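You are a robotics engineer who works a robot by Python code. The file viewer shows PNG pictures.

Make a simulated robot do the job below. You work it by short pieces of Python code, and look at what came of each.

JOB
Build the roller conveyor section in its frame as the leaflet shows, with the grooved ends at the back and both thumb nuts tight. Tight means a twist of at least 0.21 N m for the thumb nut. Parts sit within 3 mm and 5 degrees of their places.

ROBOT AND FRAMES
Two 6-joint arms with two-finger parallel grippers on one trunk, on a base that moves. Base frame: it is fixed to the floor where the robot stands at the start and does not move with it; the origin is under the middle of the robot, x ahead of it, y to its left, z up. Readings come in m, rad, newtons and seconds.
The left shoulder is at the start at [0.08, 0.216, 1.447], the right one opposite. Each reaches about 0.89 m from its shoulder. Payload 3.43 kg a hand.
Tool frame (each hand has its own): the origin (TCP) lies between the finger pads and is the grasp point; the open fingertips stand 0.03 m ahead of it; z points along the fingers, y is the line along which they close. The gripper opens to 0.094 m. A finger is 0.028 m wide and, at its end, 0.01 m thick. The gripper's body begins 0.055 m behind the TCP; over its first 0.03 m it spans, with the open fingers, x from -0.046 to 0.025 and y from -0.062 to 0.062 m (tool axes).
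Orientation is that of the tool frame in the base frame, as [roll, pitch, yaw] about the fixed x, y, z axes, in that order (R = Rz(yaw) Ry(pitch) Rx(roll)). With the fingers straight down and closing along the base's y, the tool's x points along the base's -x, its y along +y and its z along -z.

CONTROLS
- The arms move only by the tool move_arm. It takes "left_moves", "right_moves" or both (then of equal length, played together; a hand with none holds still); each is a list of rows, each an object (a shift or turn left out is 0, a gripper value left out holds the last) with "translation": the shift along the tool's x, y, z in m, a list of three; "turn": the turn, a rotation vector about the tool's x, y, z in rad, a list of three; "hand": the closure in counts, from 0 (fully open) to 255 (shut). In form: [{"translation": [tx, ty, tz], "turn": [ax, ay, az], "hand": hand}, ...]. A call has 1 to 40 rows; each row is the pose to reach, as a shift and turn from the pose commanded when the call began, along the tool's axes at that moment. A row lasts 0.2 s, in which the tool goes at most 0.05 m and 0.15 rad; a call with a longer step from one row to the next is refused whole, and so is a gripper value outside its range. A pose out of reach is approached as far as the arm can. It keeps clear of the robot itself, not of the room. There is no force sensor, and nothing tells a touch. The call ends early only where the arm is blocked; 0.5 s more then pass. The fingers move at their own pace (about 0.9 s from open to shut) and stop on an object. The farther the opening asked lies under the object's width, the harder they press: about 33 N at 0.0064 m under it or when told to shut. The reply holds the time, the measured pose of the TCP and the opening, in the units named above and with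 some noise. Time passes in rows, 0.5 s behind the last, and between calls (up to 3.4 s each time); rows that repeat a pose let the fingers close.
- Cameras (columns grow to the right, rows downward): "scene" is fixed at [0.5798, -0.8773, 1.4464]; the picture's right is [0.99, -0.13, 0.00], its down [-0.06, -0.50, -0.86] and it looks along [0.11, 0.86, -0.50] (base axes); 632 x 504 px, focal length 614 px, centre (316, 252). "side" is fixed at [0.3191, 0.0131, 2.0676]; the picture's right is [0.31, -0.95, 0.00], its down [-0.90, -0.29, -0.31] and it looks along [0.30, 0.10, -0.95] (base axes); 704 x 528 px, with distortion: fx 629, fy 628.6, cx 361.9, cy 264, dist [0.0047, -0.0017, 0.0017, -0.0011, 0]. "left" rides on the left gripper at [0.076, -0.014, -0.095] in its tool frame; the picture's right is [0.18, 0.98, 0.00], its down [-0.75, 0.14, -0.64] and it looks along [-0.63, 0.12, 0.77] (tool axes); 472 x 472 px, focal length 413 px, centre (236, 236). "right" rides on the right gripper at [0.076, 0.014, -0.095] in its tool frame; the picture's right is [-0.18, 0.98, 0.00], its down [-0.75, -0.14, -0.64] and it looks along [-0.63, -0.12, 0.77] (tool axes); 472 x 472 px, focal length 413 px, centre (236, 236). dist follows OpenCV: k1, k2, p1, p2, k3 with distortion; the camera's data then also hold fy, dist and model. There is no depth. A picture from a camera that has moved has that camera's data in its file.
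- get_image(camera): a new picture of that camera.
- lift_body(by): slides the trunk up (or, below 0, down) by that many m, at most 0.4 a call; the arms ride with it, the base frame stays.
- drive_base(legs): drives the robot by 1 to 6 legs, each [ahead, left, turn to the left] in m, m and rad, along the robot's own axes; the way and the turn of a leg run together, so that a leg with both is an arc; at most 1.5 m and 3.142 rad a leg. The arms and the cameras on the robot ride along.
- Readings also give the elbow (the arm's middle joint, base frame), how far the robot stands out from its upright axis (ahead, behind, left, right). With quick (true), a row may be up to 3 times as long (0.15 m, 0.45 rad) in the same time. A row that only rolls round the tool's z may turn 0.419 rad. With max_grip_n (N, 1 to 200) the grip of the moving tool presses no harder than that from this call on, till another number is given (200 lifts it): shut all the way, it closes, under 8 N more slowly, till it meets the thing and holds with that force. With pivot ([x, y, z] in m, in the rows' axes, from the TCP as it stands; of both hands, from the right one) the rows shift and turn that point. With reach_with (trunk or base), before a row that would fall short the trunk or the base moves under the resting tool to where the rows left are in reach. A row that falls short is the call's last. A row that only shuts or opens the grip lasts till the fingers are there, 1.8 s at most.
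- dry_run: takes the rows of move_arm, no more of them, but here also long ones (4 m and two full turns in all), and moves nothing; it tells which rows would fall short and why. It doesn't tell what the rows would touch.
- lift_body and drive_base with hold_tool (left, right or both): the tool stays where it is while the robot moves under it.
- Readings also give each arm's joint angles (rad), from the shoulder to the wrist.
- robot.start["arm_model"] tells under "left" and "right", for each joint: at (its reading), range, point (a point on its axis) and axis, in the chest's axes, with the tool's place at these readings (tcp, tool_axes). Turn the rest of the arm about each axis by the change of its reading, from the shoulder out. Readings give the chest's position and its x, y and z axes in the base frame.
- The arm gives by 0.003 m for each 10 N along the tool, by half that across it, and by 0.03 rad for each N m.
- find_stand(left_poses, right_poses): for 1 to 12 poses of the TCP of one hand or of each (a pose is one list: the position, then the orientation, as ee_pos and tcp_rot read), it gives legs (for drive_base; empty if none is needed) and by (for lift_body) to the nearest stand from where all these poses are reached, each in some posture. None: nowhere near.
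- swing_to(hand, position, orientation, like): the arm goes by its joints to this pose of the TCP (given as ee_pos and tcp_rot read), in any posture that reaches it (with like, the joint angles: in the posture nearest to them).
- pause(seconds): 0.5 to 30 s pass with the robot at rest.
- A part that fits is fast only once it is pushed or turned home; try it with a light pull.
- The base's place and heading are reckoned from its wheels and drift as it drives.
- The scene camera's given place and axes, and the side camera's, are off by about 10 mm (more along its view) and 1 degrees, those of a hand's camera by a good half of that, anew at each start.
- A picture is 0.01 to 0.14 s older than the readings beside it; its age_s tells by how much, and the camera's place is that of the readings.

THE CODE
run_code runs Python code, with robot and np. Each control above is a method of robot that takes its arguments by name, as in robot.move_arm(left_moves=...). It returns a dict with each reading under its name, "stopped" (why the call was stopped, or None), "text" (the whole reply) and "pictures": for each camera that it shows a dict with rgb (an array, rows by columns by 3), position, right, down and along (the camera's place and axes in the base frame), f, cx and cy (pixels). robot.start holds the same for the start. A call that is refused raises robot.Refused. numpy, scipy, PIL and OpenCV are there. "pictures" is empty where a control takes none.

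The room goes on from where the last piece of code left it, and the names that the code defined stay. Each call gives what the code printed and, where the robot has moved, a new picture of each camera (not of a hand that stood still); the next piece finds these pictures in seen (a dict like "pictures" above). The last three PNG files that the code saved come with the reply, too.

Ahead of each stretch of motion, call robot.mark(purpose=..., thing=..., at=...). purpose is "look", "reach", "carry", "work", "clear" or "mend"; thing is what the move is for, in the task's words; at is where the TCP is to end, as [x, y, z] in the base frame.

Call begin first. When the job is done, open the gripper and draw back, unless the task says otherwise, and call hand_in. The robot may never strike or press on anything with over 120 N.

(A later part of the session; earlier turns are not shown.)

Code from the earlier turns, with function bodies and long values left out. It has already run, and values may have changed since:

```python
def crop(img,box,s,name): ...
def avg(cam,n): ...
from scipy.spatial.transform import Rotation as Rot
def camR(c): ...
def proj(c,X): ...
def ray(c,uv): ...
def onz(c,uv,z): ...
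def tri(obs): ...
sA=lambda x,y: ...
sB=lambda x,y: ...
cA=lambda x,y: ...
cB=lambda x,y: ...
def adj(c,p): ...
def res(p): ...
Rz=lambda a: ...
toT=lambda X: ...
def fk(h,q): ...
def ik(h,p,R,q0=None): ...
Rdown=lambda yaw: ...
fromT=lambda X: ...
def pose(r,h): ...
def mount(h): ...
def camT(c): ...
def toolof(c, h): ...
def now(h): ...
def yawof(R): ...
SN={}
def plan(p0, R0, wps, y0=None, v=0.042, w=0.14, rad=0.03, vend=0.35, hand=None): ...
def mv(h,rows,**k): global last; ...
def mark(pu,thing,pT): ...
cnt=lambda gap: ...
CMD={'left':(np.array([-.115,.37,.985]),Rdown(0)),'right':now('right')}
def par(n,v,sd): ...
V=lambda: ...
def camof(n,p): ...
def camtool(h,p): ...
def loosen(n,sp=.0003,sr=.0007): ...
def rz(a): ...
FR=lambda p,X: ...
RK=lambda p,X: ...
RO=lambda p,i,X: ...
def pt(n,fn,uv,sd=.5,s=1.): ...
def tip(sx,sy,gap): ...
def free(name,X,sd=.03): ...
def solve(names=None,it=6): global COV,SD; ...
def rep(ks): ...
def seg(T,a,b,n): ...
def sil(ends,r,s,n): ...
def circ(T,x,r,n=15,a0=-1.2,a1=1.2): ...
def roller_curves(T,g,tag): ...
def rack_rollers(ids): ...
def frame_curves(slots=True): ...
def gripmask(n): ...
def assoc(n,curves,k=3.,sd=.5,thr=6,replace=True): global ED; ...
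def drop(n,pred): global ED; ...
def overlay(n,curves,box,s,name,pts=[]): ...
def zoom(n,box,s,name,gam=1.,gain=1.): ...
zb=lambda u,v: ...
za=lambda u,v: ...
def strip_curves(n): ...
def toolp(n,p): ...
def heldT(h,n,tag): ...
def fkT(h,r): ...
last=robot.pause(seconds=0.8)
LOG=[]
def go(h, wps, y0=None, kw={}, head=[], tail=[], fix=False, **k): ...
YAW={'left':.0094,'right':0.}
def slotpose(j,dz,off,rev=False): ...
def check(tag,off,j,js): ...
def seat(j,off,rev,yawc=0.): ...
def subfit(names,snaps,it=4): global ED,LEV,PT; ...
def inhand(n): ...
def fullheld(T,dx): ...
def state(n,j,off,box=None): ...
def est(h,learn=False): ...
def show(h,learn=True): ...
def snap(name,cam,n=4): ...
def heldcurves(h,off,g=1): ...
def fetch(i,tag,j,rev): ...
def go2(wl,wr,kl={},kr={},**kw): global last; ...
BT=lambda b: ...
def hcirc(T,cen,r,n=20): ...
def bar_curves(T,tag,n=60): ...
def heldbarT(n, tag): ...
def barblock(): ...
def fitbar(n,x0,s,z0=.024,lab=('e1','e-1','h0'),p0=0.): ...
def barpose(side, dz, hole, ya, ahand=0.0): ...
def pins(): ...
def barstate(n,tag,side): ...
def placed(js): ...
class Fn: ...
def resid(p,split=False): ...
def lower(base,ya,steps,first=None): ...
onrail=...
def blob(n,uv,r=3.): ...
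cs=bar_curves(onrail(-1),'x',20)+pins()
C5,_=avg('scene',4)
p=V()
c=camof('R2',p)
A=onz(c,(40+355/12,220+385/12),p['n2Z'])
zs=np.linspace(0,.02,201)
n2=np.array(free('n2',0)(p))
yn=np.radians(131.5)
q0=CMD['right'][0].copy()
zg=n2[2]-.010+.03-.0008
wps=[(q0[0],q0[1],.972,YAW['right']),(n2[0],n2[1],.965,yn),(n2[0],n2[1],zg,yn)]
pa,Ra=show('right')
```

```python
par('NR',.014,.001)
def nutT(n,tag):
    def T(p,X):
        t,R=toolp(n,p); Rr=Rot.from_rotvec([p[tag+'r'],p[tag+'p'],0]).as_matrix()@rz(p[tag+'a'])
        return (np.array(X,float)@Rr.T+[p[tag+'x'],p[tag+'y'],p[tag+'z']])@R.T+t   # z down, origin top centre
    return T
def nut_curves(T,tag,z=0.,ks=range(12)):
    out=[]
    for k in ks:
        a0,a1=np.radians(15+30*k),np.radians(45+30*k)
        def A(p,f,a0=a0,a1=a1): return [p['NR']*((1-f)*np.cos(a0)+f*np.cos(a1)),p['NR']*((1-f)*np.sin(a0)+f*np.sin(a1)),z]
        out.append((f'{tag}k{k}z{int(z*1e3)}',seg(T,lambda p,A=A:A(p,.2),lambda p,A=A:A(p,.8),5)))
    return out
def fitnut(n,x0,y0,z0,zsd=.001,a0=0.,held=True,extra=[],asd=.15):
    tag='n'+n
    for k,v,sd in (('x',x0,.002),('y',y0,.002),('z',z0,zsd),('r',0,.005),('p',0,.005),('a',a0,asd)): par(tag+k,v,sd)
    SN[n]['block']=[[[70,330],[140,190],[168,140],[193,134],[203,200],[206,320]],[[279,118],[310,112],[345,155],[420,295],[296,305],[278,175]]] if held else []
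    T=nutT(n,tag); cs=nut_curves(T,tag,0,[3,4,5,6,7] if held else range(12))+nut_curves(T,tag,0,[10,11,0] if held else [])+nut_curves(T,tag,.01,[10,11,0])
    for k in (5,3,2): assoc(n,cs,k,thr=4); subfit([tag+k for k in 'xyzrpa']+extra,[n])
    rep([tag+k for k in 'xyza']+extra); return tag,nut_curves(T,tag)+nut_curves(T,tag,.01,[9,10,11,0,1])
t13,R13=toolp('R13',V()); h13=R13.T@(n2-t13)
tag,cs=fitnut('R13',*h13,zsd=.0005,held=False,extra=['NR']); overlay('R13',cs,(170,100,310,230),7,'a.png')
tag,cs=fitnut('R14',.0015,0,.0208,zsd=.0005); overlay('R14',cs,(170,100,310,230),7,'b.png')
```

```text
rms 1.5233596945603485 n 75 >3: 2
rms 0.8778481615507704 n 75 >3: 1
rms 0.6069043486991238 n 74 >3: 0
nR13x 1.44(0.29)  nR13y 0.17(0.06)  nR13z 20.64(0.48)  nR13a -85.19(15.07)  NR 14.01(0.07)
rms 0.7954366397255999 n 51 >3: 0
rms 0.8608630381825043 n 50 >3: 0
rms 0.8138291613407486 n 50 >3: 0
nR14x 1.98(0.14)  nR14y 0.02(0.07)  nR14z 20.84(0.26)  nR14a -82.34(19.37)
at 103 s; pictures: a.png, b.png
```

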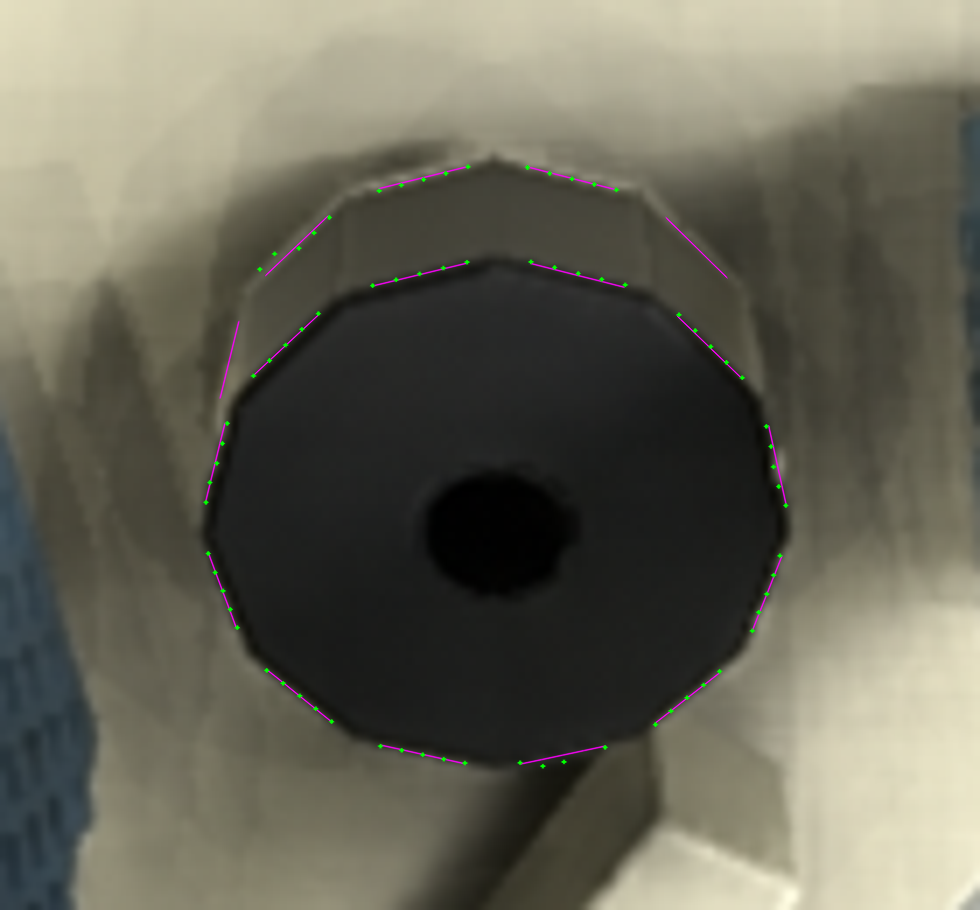

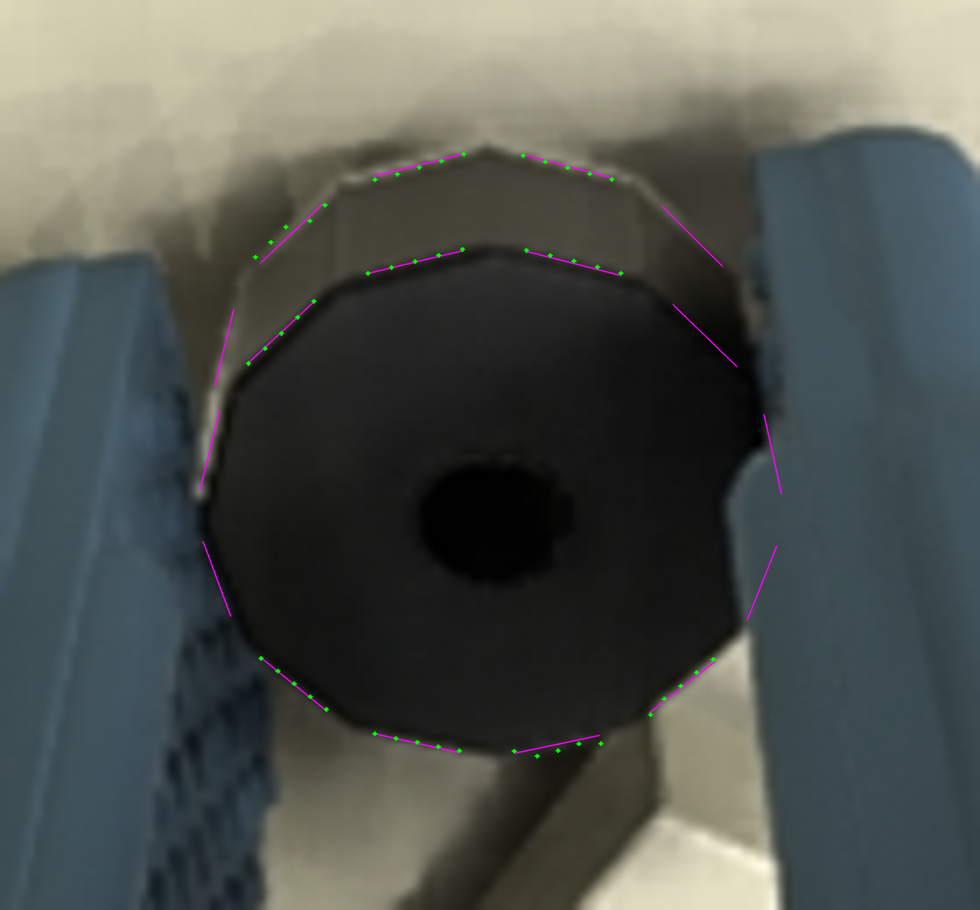

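```python
NO=np.array([.0019,0,.0208]); NH=.018
def nutpose(side,dz,off,ya):
    # boss underside dz above the rail top
    p=V(); return np.r_[FR(p,[side*p['pinx'],0,dz+NH])-Rdown(ya)@off,ya]
tg=nutpose(-1,.0245,NO,3.38); tg[2]-=.001; q0=CMD['right'][0].copy(); print(tg)
wps=[(q0[0],q0[1],.969,YAW['right']),(-.092,-.11,.971,2.93),tg]
print(robot.dry_run(right_moves=plan(*CMD['right'],wps,y0=YAW['right'],v=.035))['text'])
mark('carry','thumb nut to the front stud',nutpose(-1,.015,NO,3.38))
go('right',wps,rad=.03,v=.035,vend=.15)
def nutstate(n,side,off,a0=0.,held=True,zsd=.0006,pics=True):
    snap(n,'right',3); tag,cs=fitnut(n,*off,zsd=zsd,a0=a0,held=held); p=V(); T=nutT(n,tag)
    X=(T(p,[0,0,NH])-FR(p,[side*p['pinx'],0,0]))@rz(p['fa']); print('boss underside vs stud foot mm',np.round(X*1e3,1))
    if pics:
        overlay(n,cs+bar_curves(onrail(side),'x',30)+placed(range(-2,3))+pins(),(0,0,472,340),3.,'a.png')
        C5,_=avg('scene',4); SN['C5']=dict(camT(C5),cam='scene'); u=proj(camof('C5',p),FR(p,[side*p['pinx'],0,.02]))[0].astype(int)
        overlay('C5',nut_curves(T,tag)+nut_curves(T,tag,.01)+pins()+[('b',hcirc(T,lambda p:[0,0,NH],lambda p:.007))],(u[0]-30,u[1]-25,u[0]+30,u[1]+20),16,'b.png')
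    return np.array([p[tag+k] for k in 'xyz']),p[tag+'a'],X
o_,a_,X_=nutstate('R15',-1,NO,-.08)
```

```text
[-0.1256  0.0047  0.9708  3.38  ]
every row is in reach
rows 16 t 106.2 stopped None gap 0.0271 ee [-0.1263  0.0035  0.9715] q [-0.614, 0.044, 0.0, 1.93, -0.003, -1.972, -2.761] chest z 1.4472
right T pos [-0.1252  0.0034  0.9718] yaw -2.9081 tilt [-0.0017 -0.0025]
  actual-cmd mm [ 0.4  -1.28  0.97] rot mrad [-1.7 -2.5 -4.9]
rms 1.4717963950506228 n 38 >3: 2
rms 0.6257446841264694 n 40 >3: 1
rms 0.2298465046800875 n 40 >3: 0
nR15x 1.84(0.15)  nR15y -0.01(0.08)  nR15z 21.13(0.29)  nR15a -96.30(19.94)
boss underside vs stud foot mm [ 0.4 -1.4 24.1]
at 106 s; pictures: scene, right, side, a.png, b.png
```

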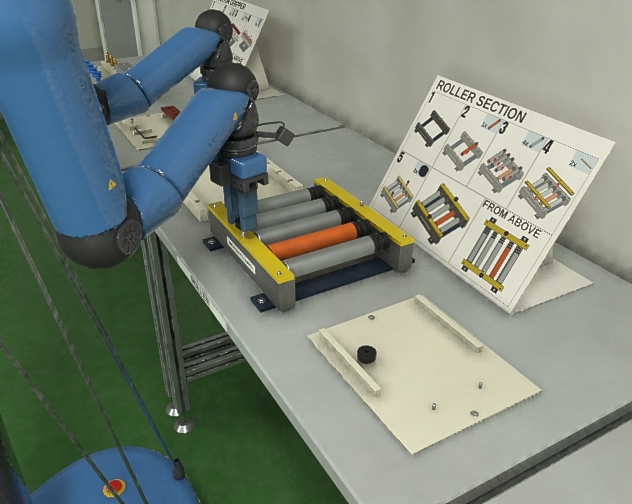

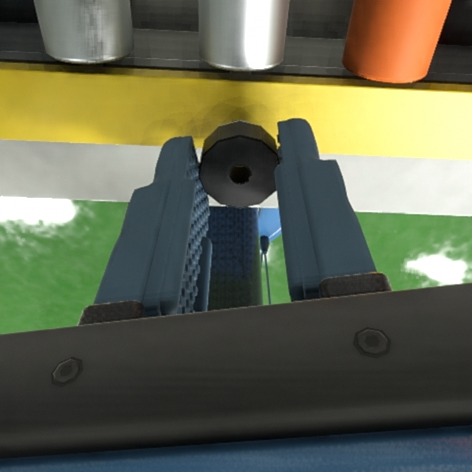

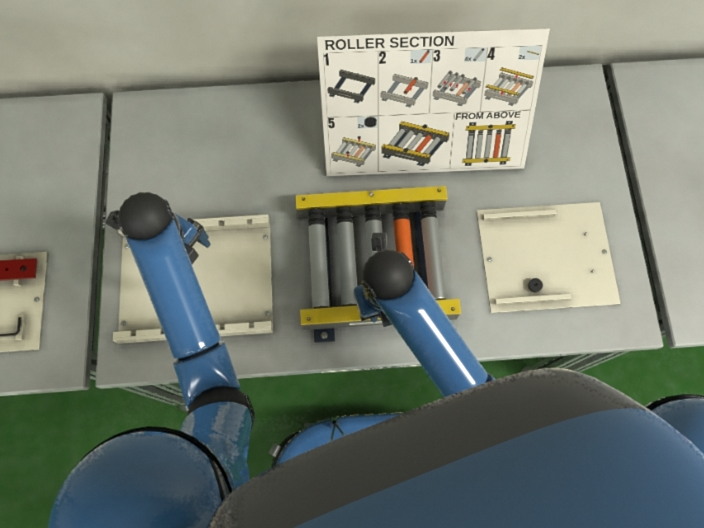

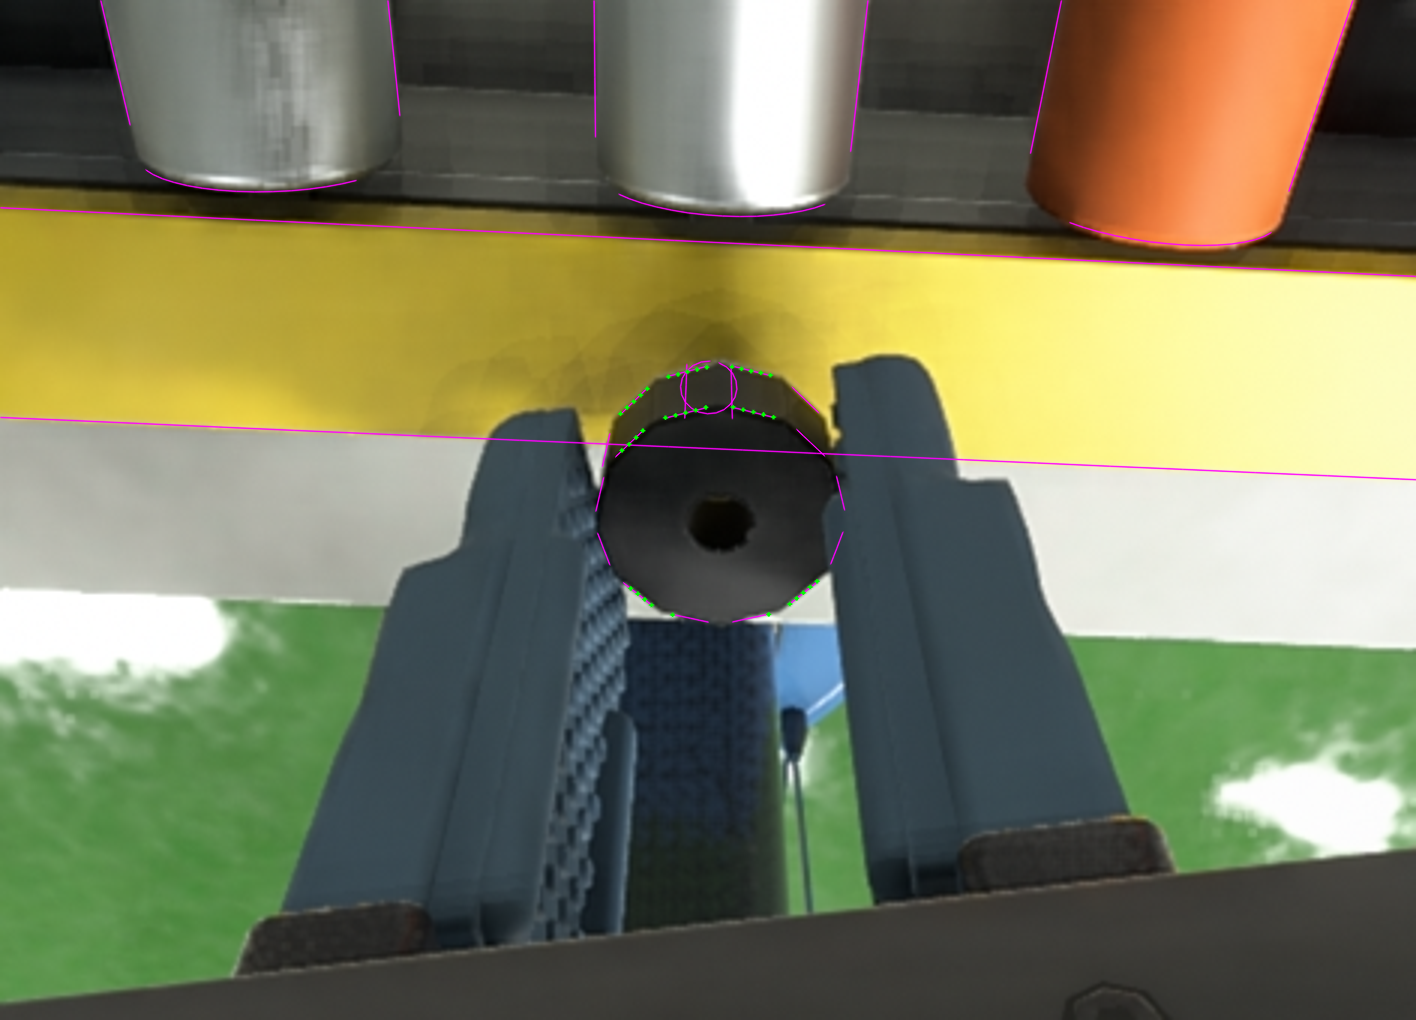

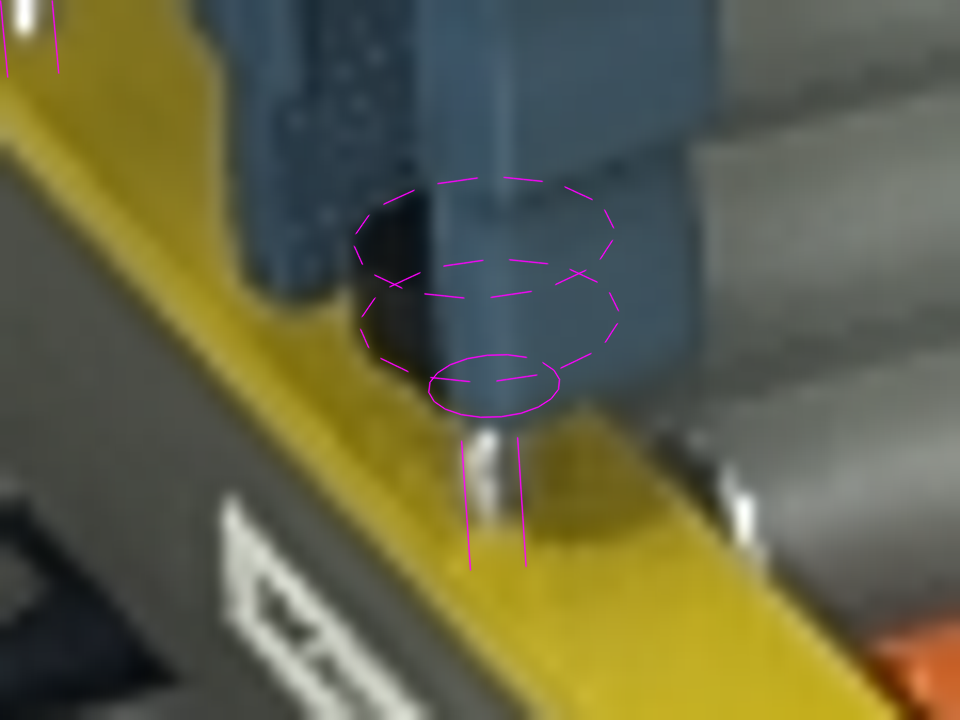

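```python
q0=CMD['right'][0].copy(); ya=YAW['right']; base=q0+[-.0003,.0010,-.0241]
def lowernut(base,ya,steps,first=None,lim=2.3):
    for i,dz in enumerate(steps):
        w=[np.r_[base+[0,0,dz],ya]]
        if i==0 and first: w=[np.r_[base+[0,0,first],ya]]+w
        pa,Ra=go('right',w,v=.004,rad=.001,vend=.5); e=LOG[-1][3]
        if e[2]>lim: print('RESISTANCE at',dz); return dz
lowernut(base,ya,[.0150,.0125],.021)
o_,a_,X_=nutstate('R16',-1,o_,a_)
```

```text
rows 4 t 107.3 stopped None gap 0.0271 ee [-0.126   0.0044  0.9628] q [-0.62, 0.038, 0.0, 1.906, -0.003, -1.943, -2.756] chest z 1.4472
right T pos [-0.1258  0.0049  0.9624] yaw -2.9074 tilt [-0.0026 -0.0021]
  actual-cmd mm [ 0.1  -0.82  0.68] rot mrad [-2.6 -2.1 -4.2]
rows 2 t 108.0 stopped None gap 0.0271 ee [-0.1267  0.0046  0.9588] q [-0.62, 0.038, 0.0, 1.897, -0.005, -1.934, -2.756] chest z 1.4473
right T pos [-0.1254  0.005   0.9595] yaw -2.9081 tilt [-0.0038 -0.0029]
  actual-cmd mm [ 0.57 -0.72  0.27] rot mrad [-3.8 -2.9 -4.9]
rms 0.6223477528771021 n 49 >3: 0
rms 0.6012031854149108 n 49 >3: 0
rms 0.2880888513947961 n 49 >3: 0
nR16x 1.83(0.14)  nR16y -0.02(0.07)  nR16z 21.42(0.26)  nR16a -100.42(18.98)
boss underside vs stud foot mm [ 0.2  0.1 11.6]
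at 108 s; pictures: scene, right, side, a.png, b.png
```

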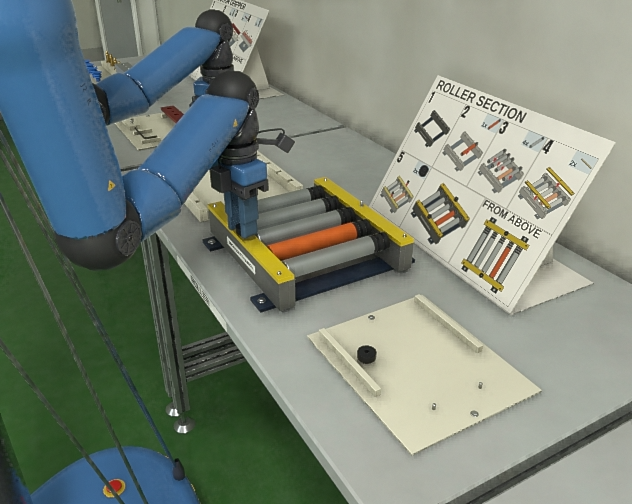

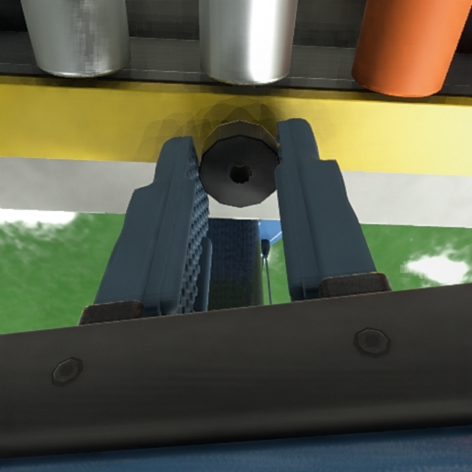

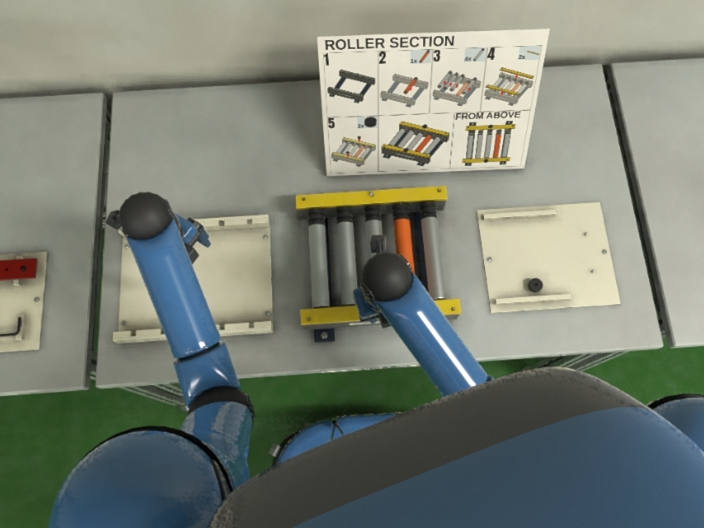

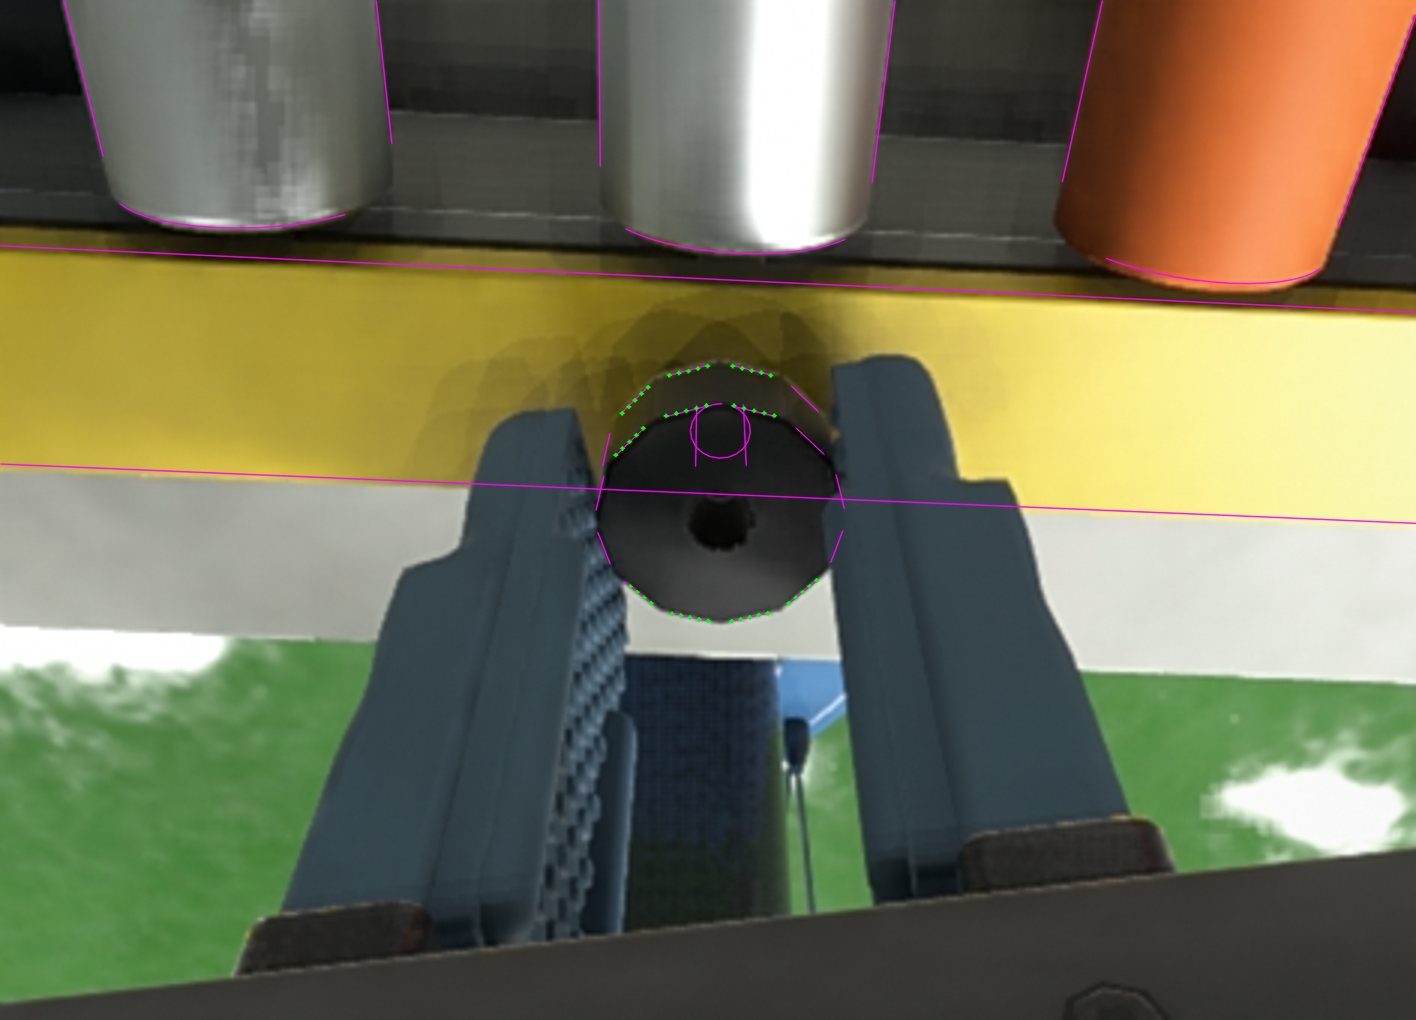

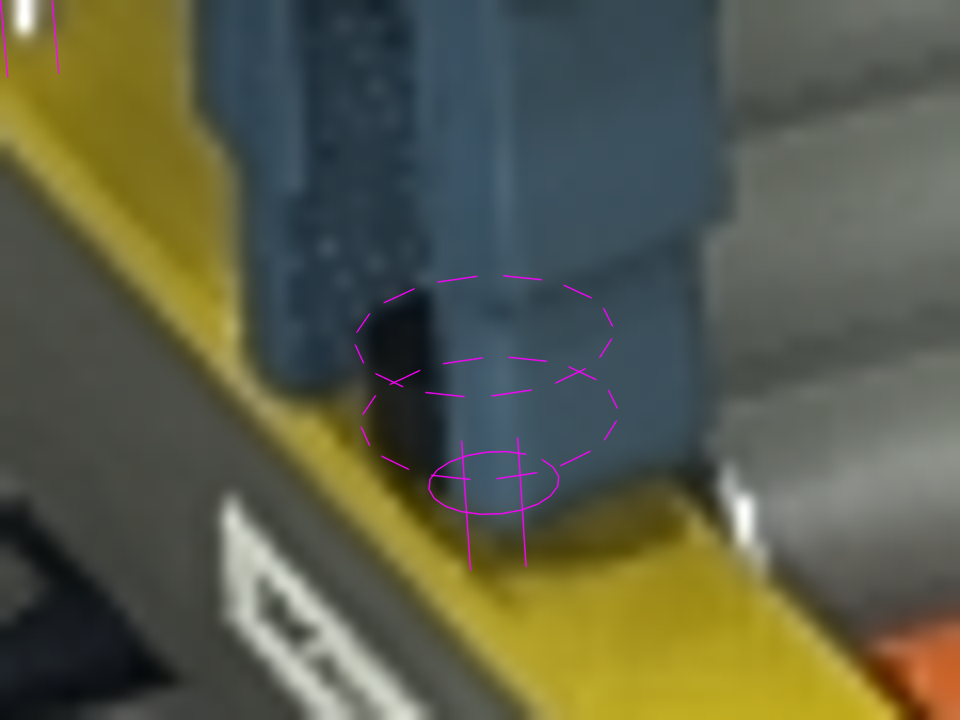

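```python
lowernut(base,ya,[.0100,.0080,.006],lim=2.0)
o_,a_,X_=nutstate('R17',-1,o_,a_)
```

```text
rows 2 t 108.8 stopped None gap 0.0271 ee [-0.1266  0.0045  0.9588] q [-0.618, 0.038, 0.0, 1.895, -0.002, -1.934, -2.763] chest z 1.4474
right T pos [-0.1255  0.0048  0.959 ] yaw -2.9024 tilt [-0.0026 -0.0008]
  actual-cmd mm [ 0.42 -0.85  2.31] rot mrad [-2.6 -0.8  0.8]
RESISTANCE at 0.01
rms 0.6208946147319802 n 49 >3: 0
rms 0.5003383599873491 n 49 >3: 0
rms 0.2951491727353247 n 49 >3: 0
nR17x 1.81(0.14)  nR17y -0.03(0.07)  nR17z 21.45(0.26)  nR17a -102.18(18.99)
boss underside vs stud foot mm [-0.1  0.  11.1]
at 109 s; pictures: scene, side, a.png, b.png
```

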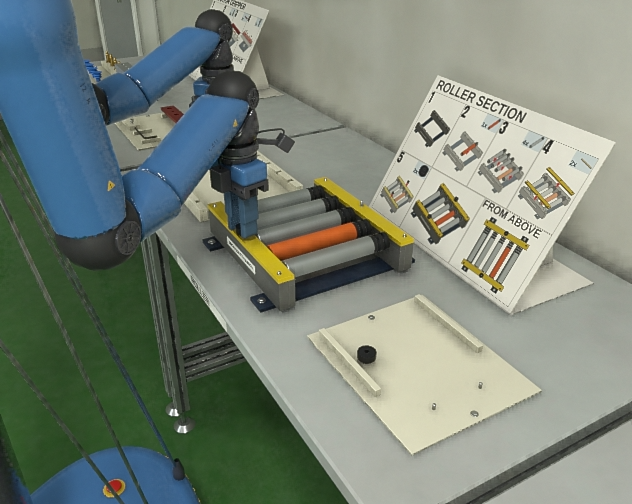

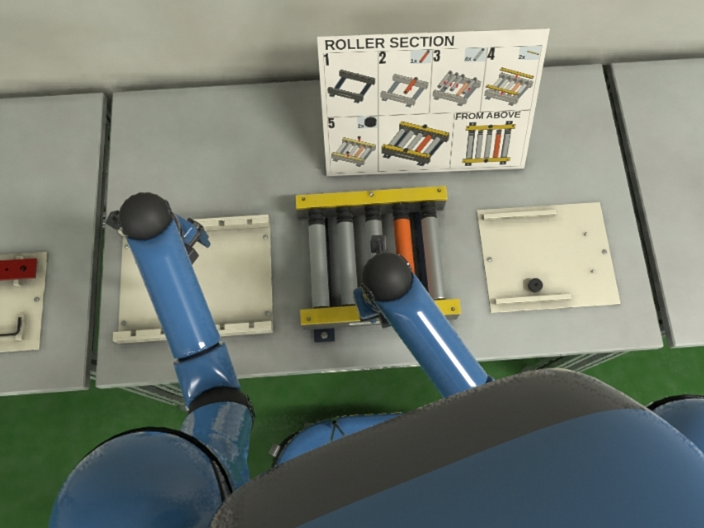

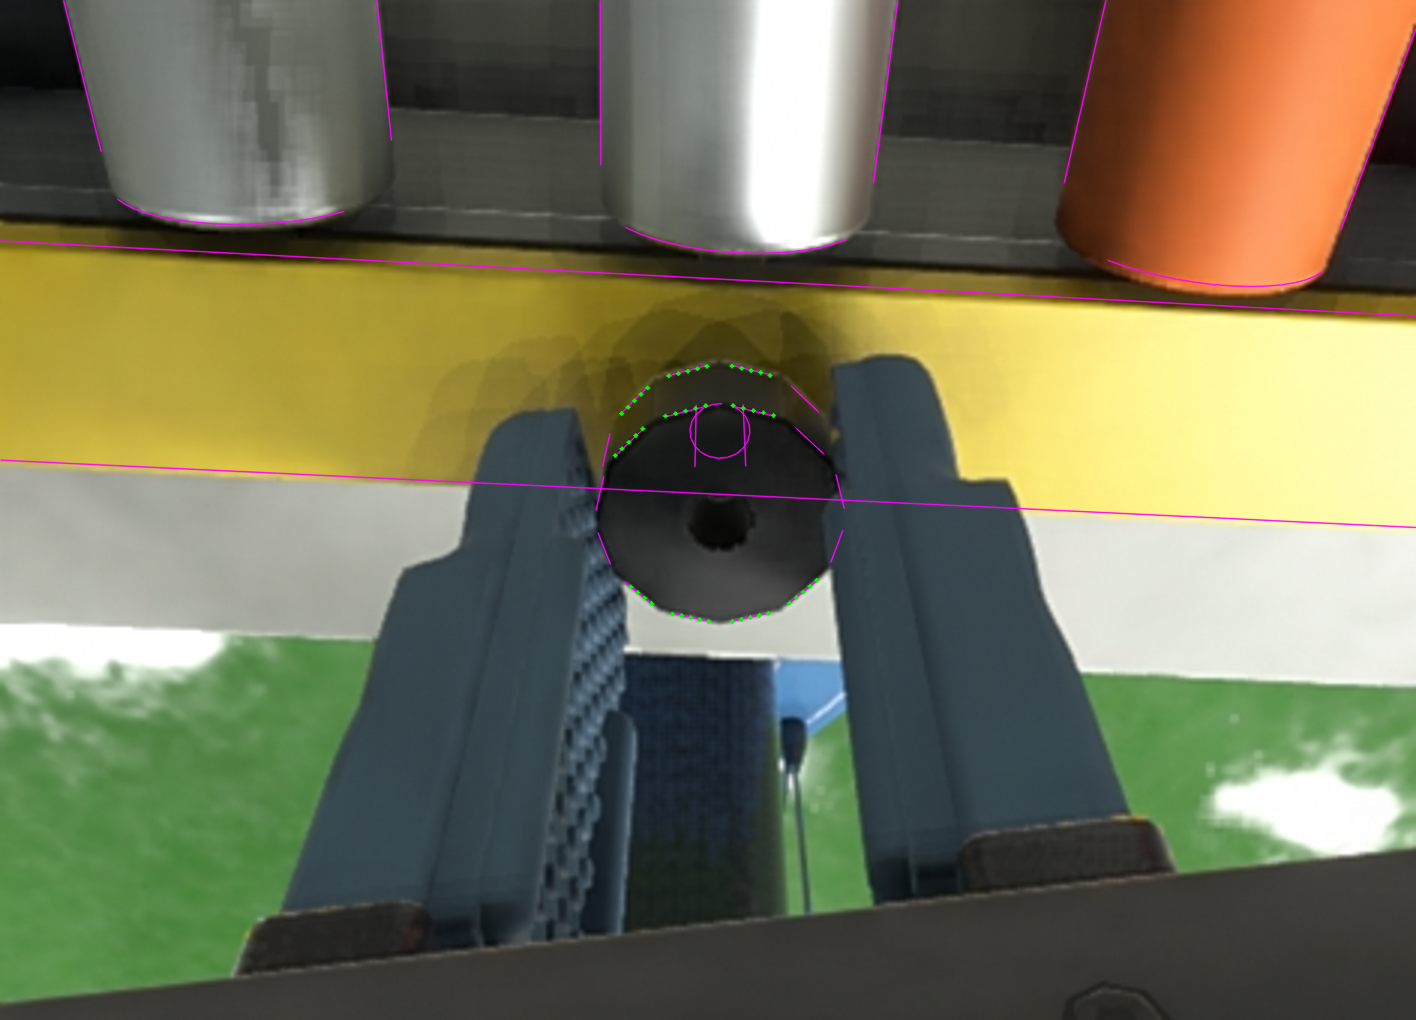

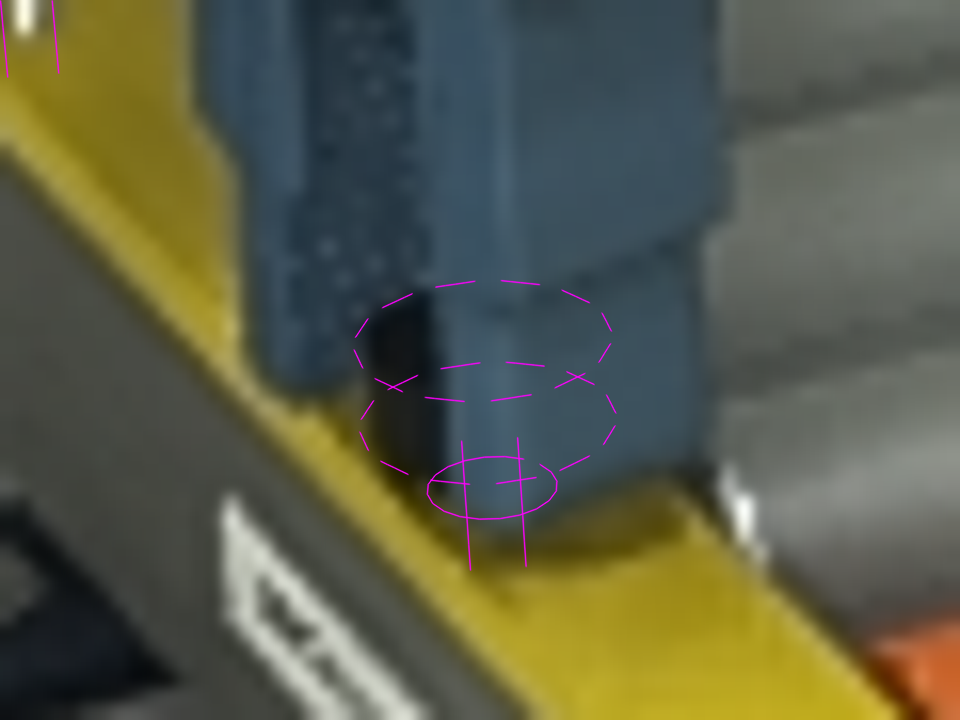

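```python
def turn(ang,piv,dz=0.,step=.38,head=[],tail=[],kw={}):
    # ang>0: clockwise from above; piv: nut axis in the tool frame
    n=max(2,int(np.ceil(abs(ang)/step+.9))); sp=np.ones(n); sp[0]=.55; sp[-1]=.55; u=np.cumsum(sp)/sp.sum()
    rows=[{'hand':int(hv)} for hv in head]+[{'translation':[0,0,float(dz*x)],'turn':[0,0,float(ang*x)]} for x in u]
    rows+=[dict(rows[-1],hand=int(hv)) for hv in tail]
    k=dict(kw)
    if piv is not None: k['pivot']=[float(piv[0]),float(piv[1]),0.]
    mv('right',rows,**k); pv=np.zeros(3) if piv is None else np.r_[piv[:2],0]
    p0,R0=CMD['right']; y=YAW['right']-ang; CMD['right']=(p0+R0@pv-Rdown(y)@pv-[0,0,dz],Rdown(y)); YAW['right']=y
    pa,Ra=show('right'); e=np.r_[(pa-CMD['right'][0])*1e3,Rot.from_matrix(Ra@CMD['right'][1].T).as_rotvec()*1e3]; LOG.append(('right',0,CMD['right'][0],e))
    q=last['right_joint angles']; print('  actual-cmd mm',np.round(e[:3],2),'rot mrad',np.round(e[3:],1),' joint yaw lag',round(((-q[0]-q[6]+.0016-y+np.pi)%(2*np.pi)-np.pi)*1e3,1)); return e
q0=CMD['right'][0]; mark('work','front thumb nut (screw down)',(q0[0],q0[1],.955))
try: turn(2.7,o_,step=.33)
except robot.Refused as e:
    print('refused',e); turn(2.7,o_,step=.145)
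o_,a_,X_=nutstate('R18',-1,o_,a_)
```

```text
rows 10 t 111.1 stopped None gap 0.0271 ee [-0.1219  0.0056  0.958 ] q [-0.618, 0.042, 0.0, 1.89, -0.005, -1.925, -0.065] chest z 1.4471
right T pos [-0.1223  0.006   0.9586] yaw 0.6821 tilt [-0.0001 -0.0083]
  actual-cmd mm [ 0.47 -1.28  1.91] rot mrad [-0.1 -8.3  2.1]  joint yaw lag 4.6
rms 1.4134688158368314 n 50 >3: 5
rms 1.4133276879338965 n 50 >3: 5
rms 0.30670549725903795 n 45 >3: 0
nR18x 2.01(0.14)  nR18y -0.02(0.07)  nR18z 21.21(0.26)  nR18a -113.50(19.91)
boss underside vs stud foot mm [ 0.3 -0.4 10.9]
at 111 s; pictures: scene, right, side, a.png, b.png
```

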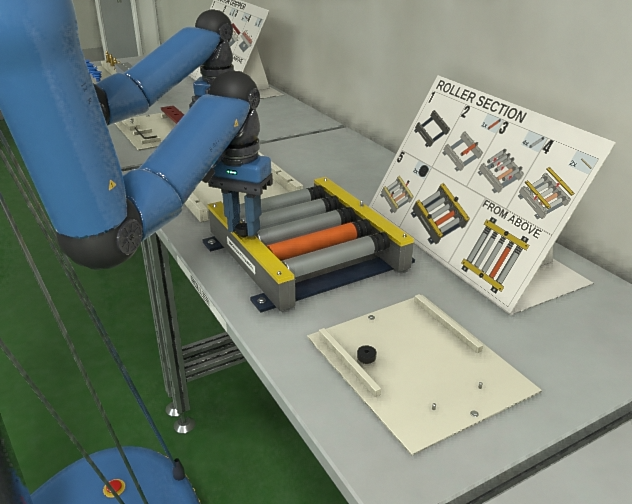

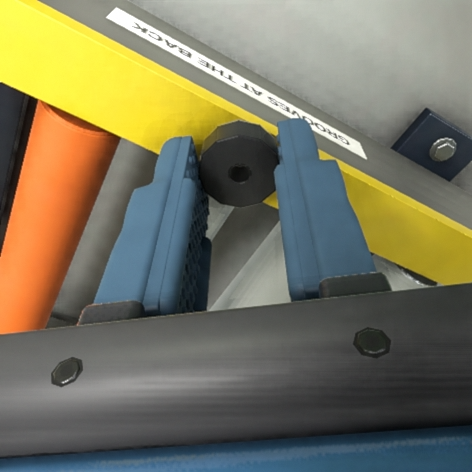

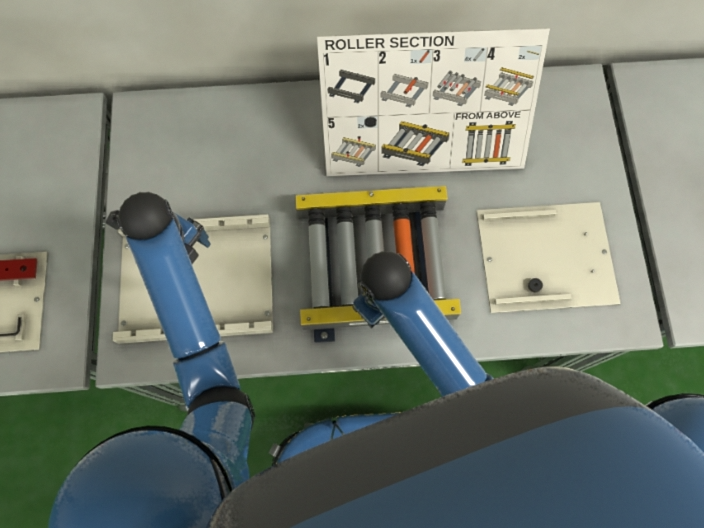

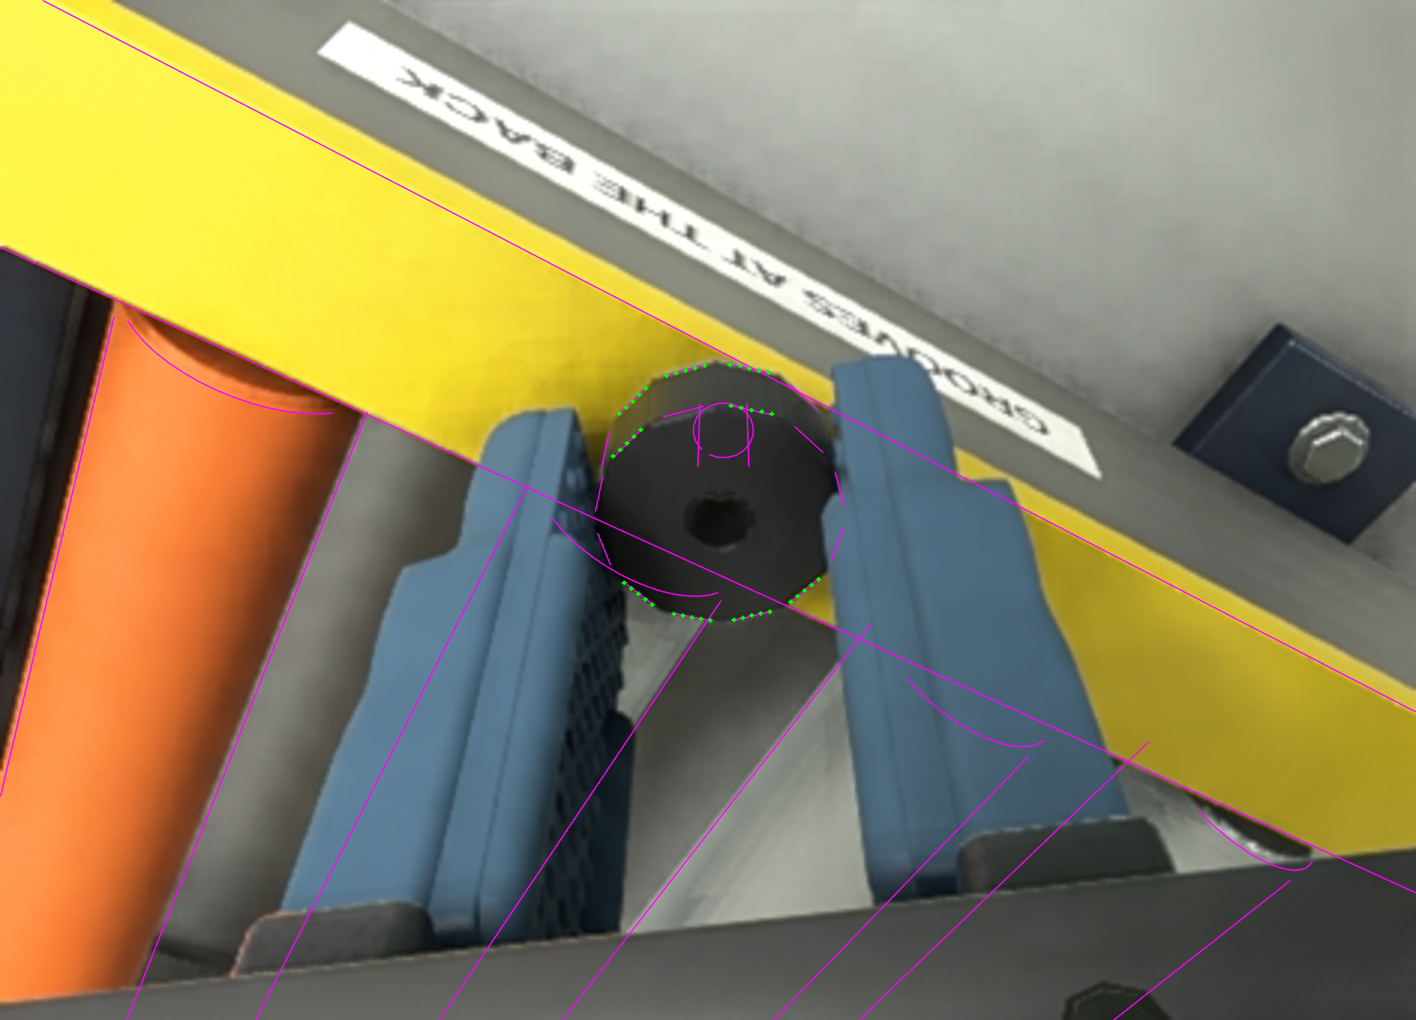

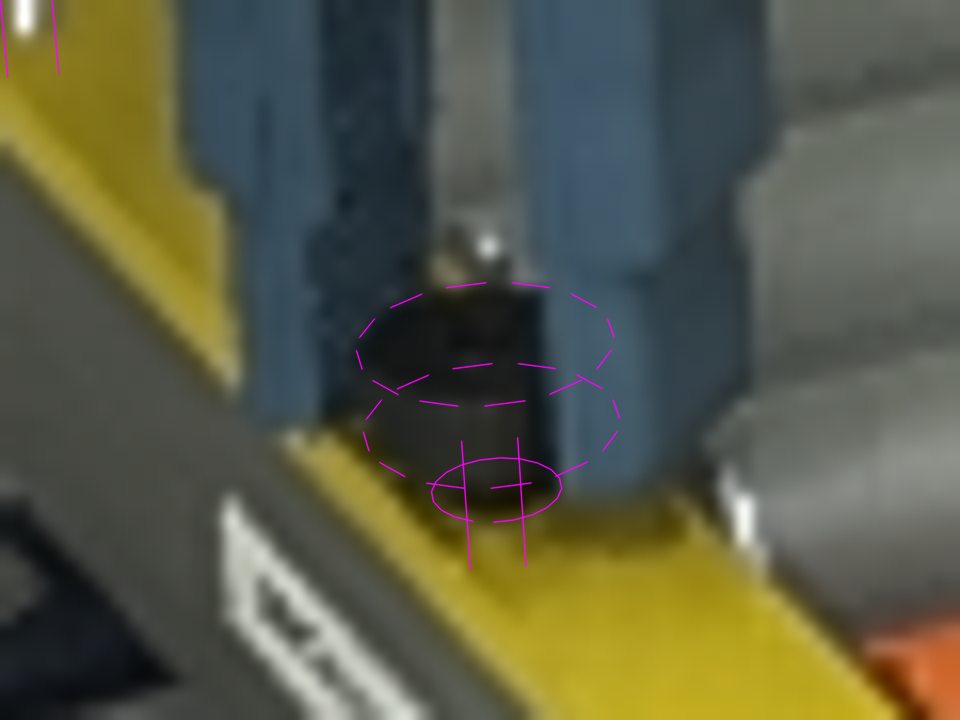

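```python
mark('work','front thumb nut',CMD['right'][0])
e=turn(2.8,o_,step=.36)
o2,a2,X=nutstate('R19',-1,o_,a_)
print(o2,a2)
```

```text
rows 9 t 113.3 stopped None gap 0.0268 ee [-0.1247  0.004   0.9582] q [-0.614, 0.037, 0.0, 1.894, -0.003, -1.932, 2.728] chest z 1.4468
right T pos [-0.1243  0.0037  0.9578] yaw -2.1143 tilt [-0.0029 -0.0011]
  actual-cmd mm [ 1.05 -0.61  1.08] rot mrad [-2.9 -1.1  5.7]  joint yaw lag 7.6
rms 1.7674727899955225 n 49 >3: 1
rms 1.0913090791122777 n 49 >3: 1
rms 0.9563269954990001 n 50 >3: 0
nR19x 1.29(0.15)  nR19y 0.04(0.08)  nR19z 21.31(0.27)  nR19a -129.05(20.80)
boss underside vs stud foot mm [ 0.3 -0.2 10. ]
[0.0013 0.     0.0213] -0.1290473160739578
at 113 s; pictures: scene, right, side, a.png, b.png
```

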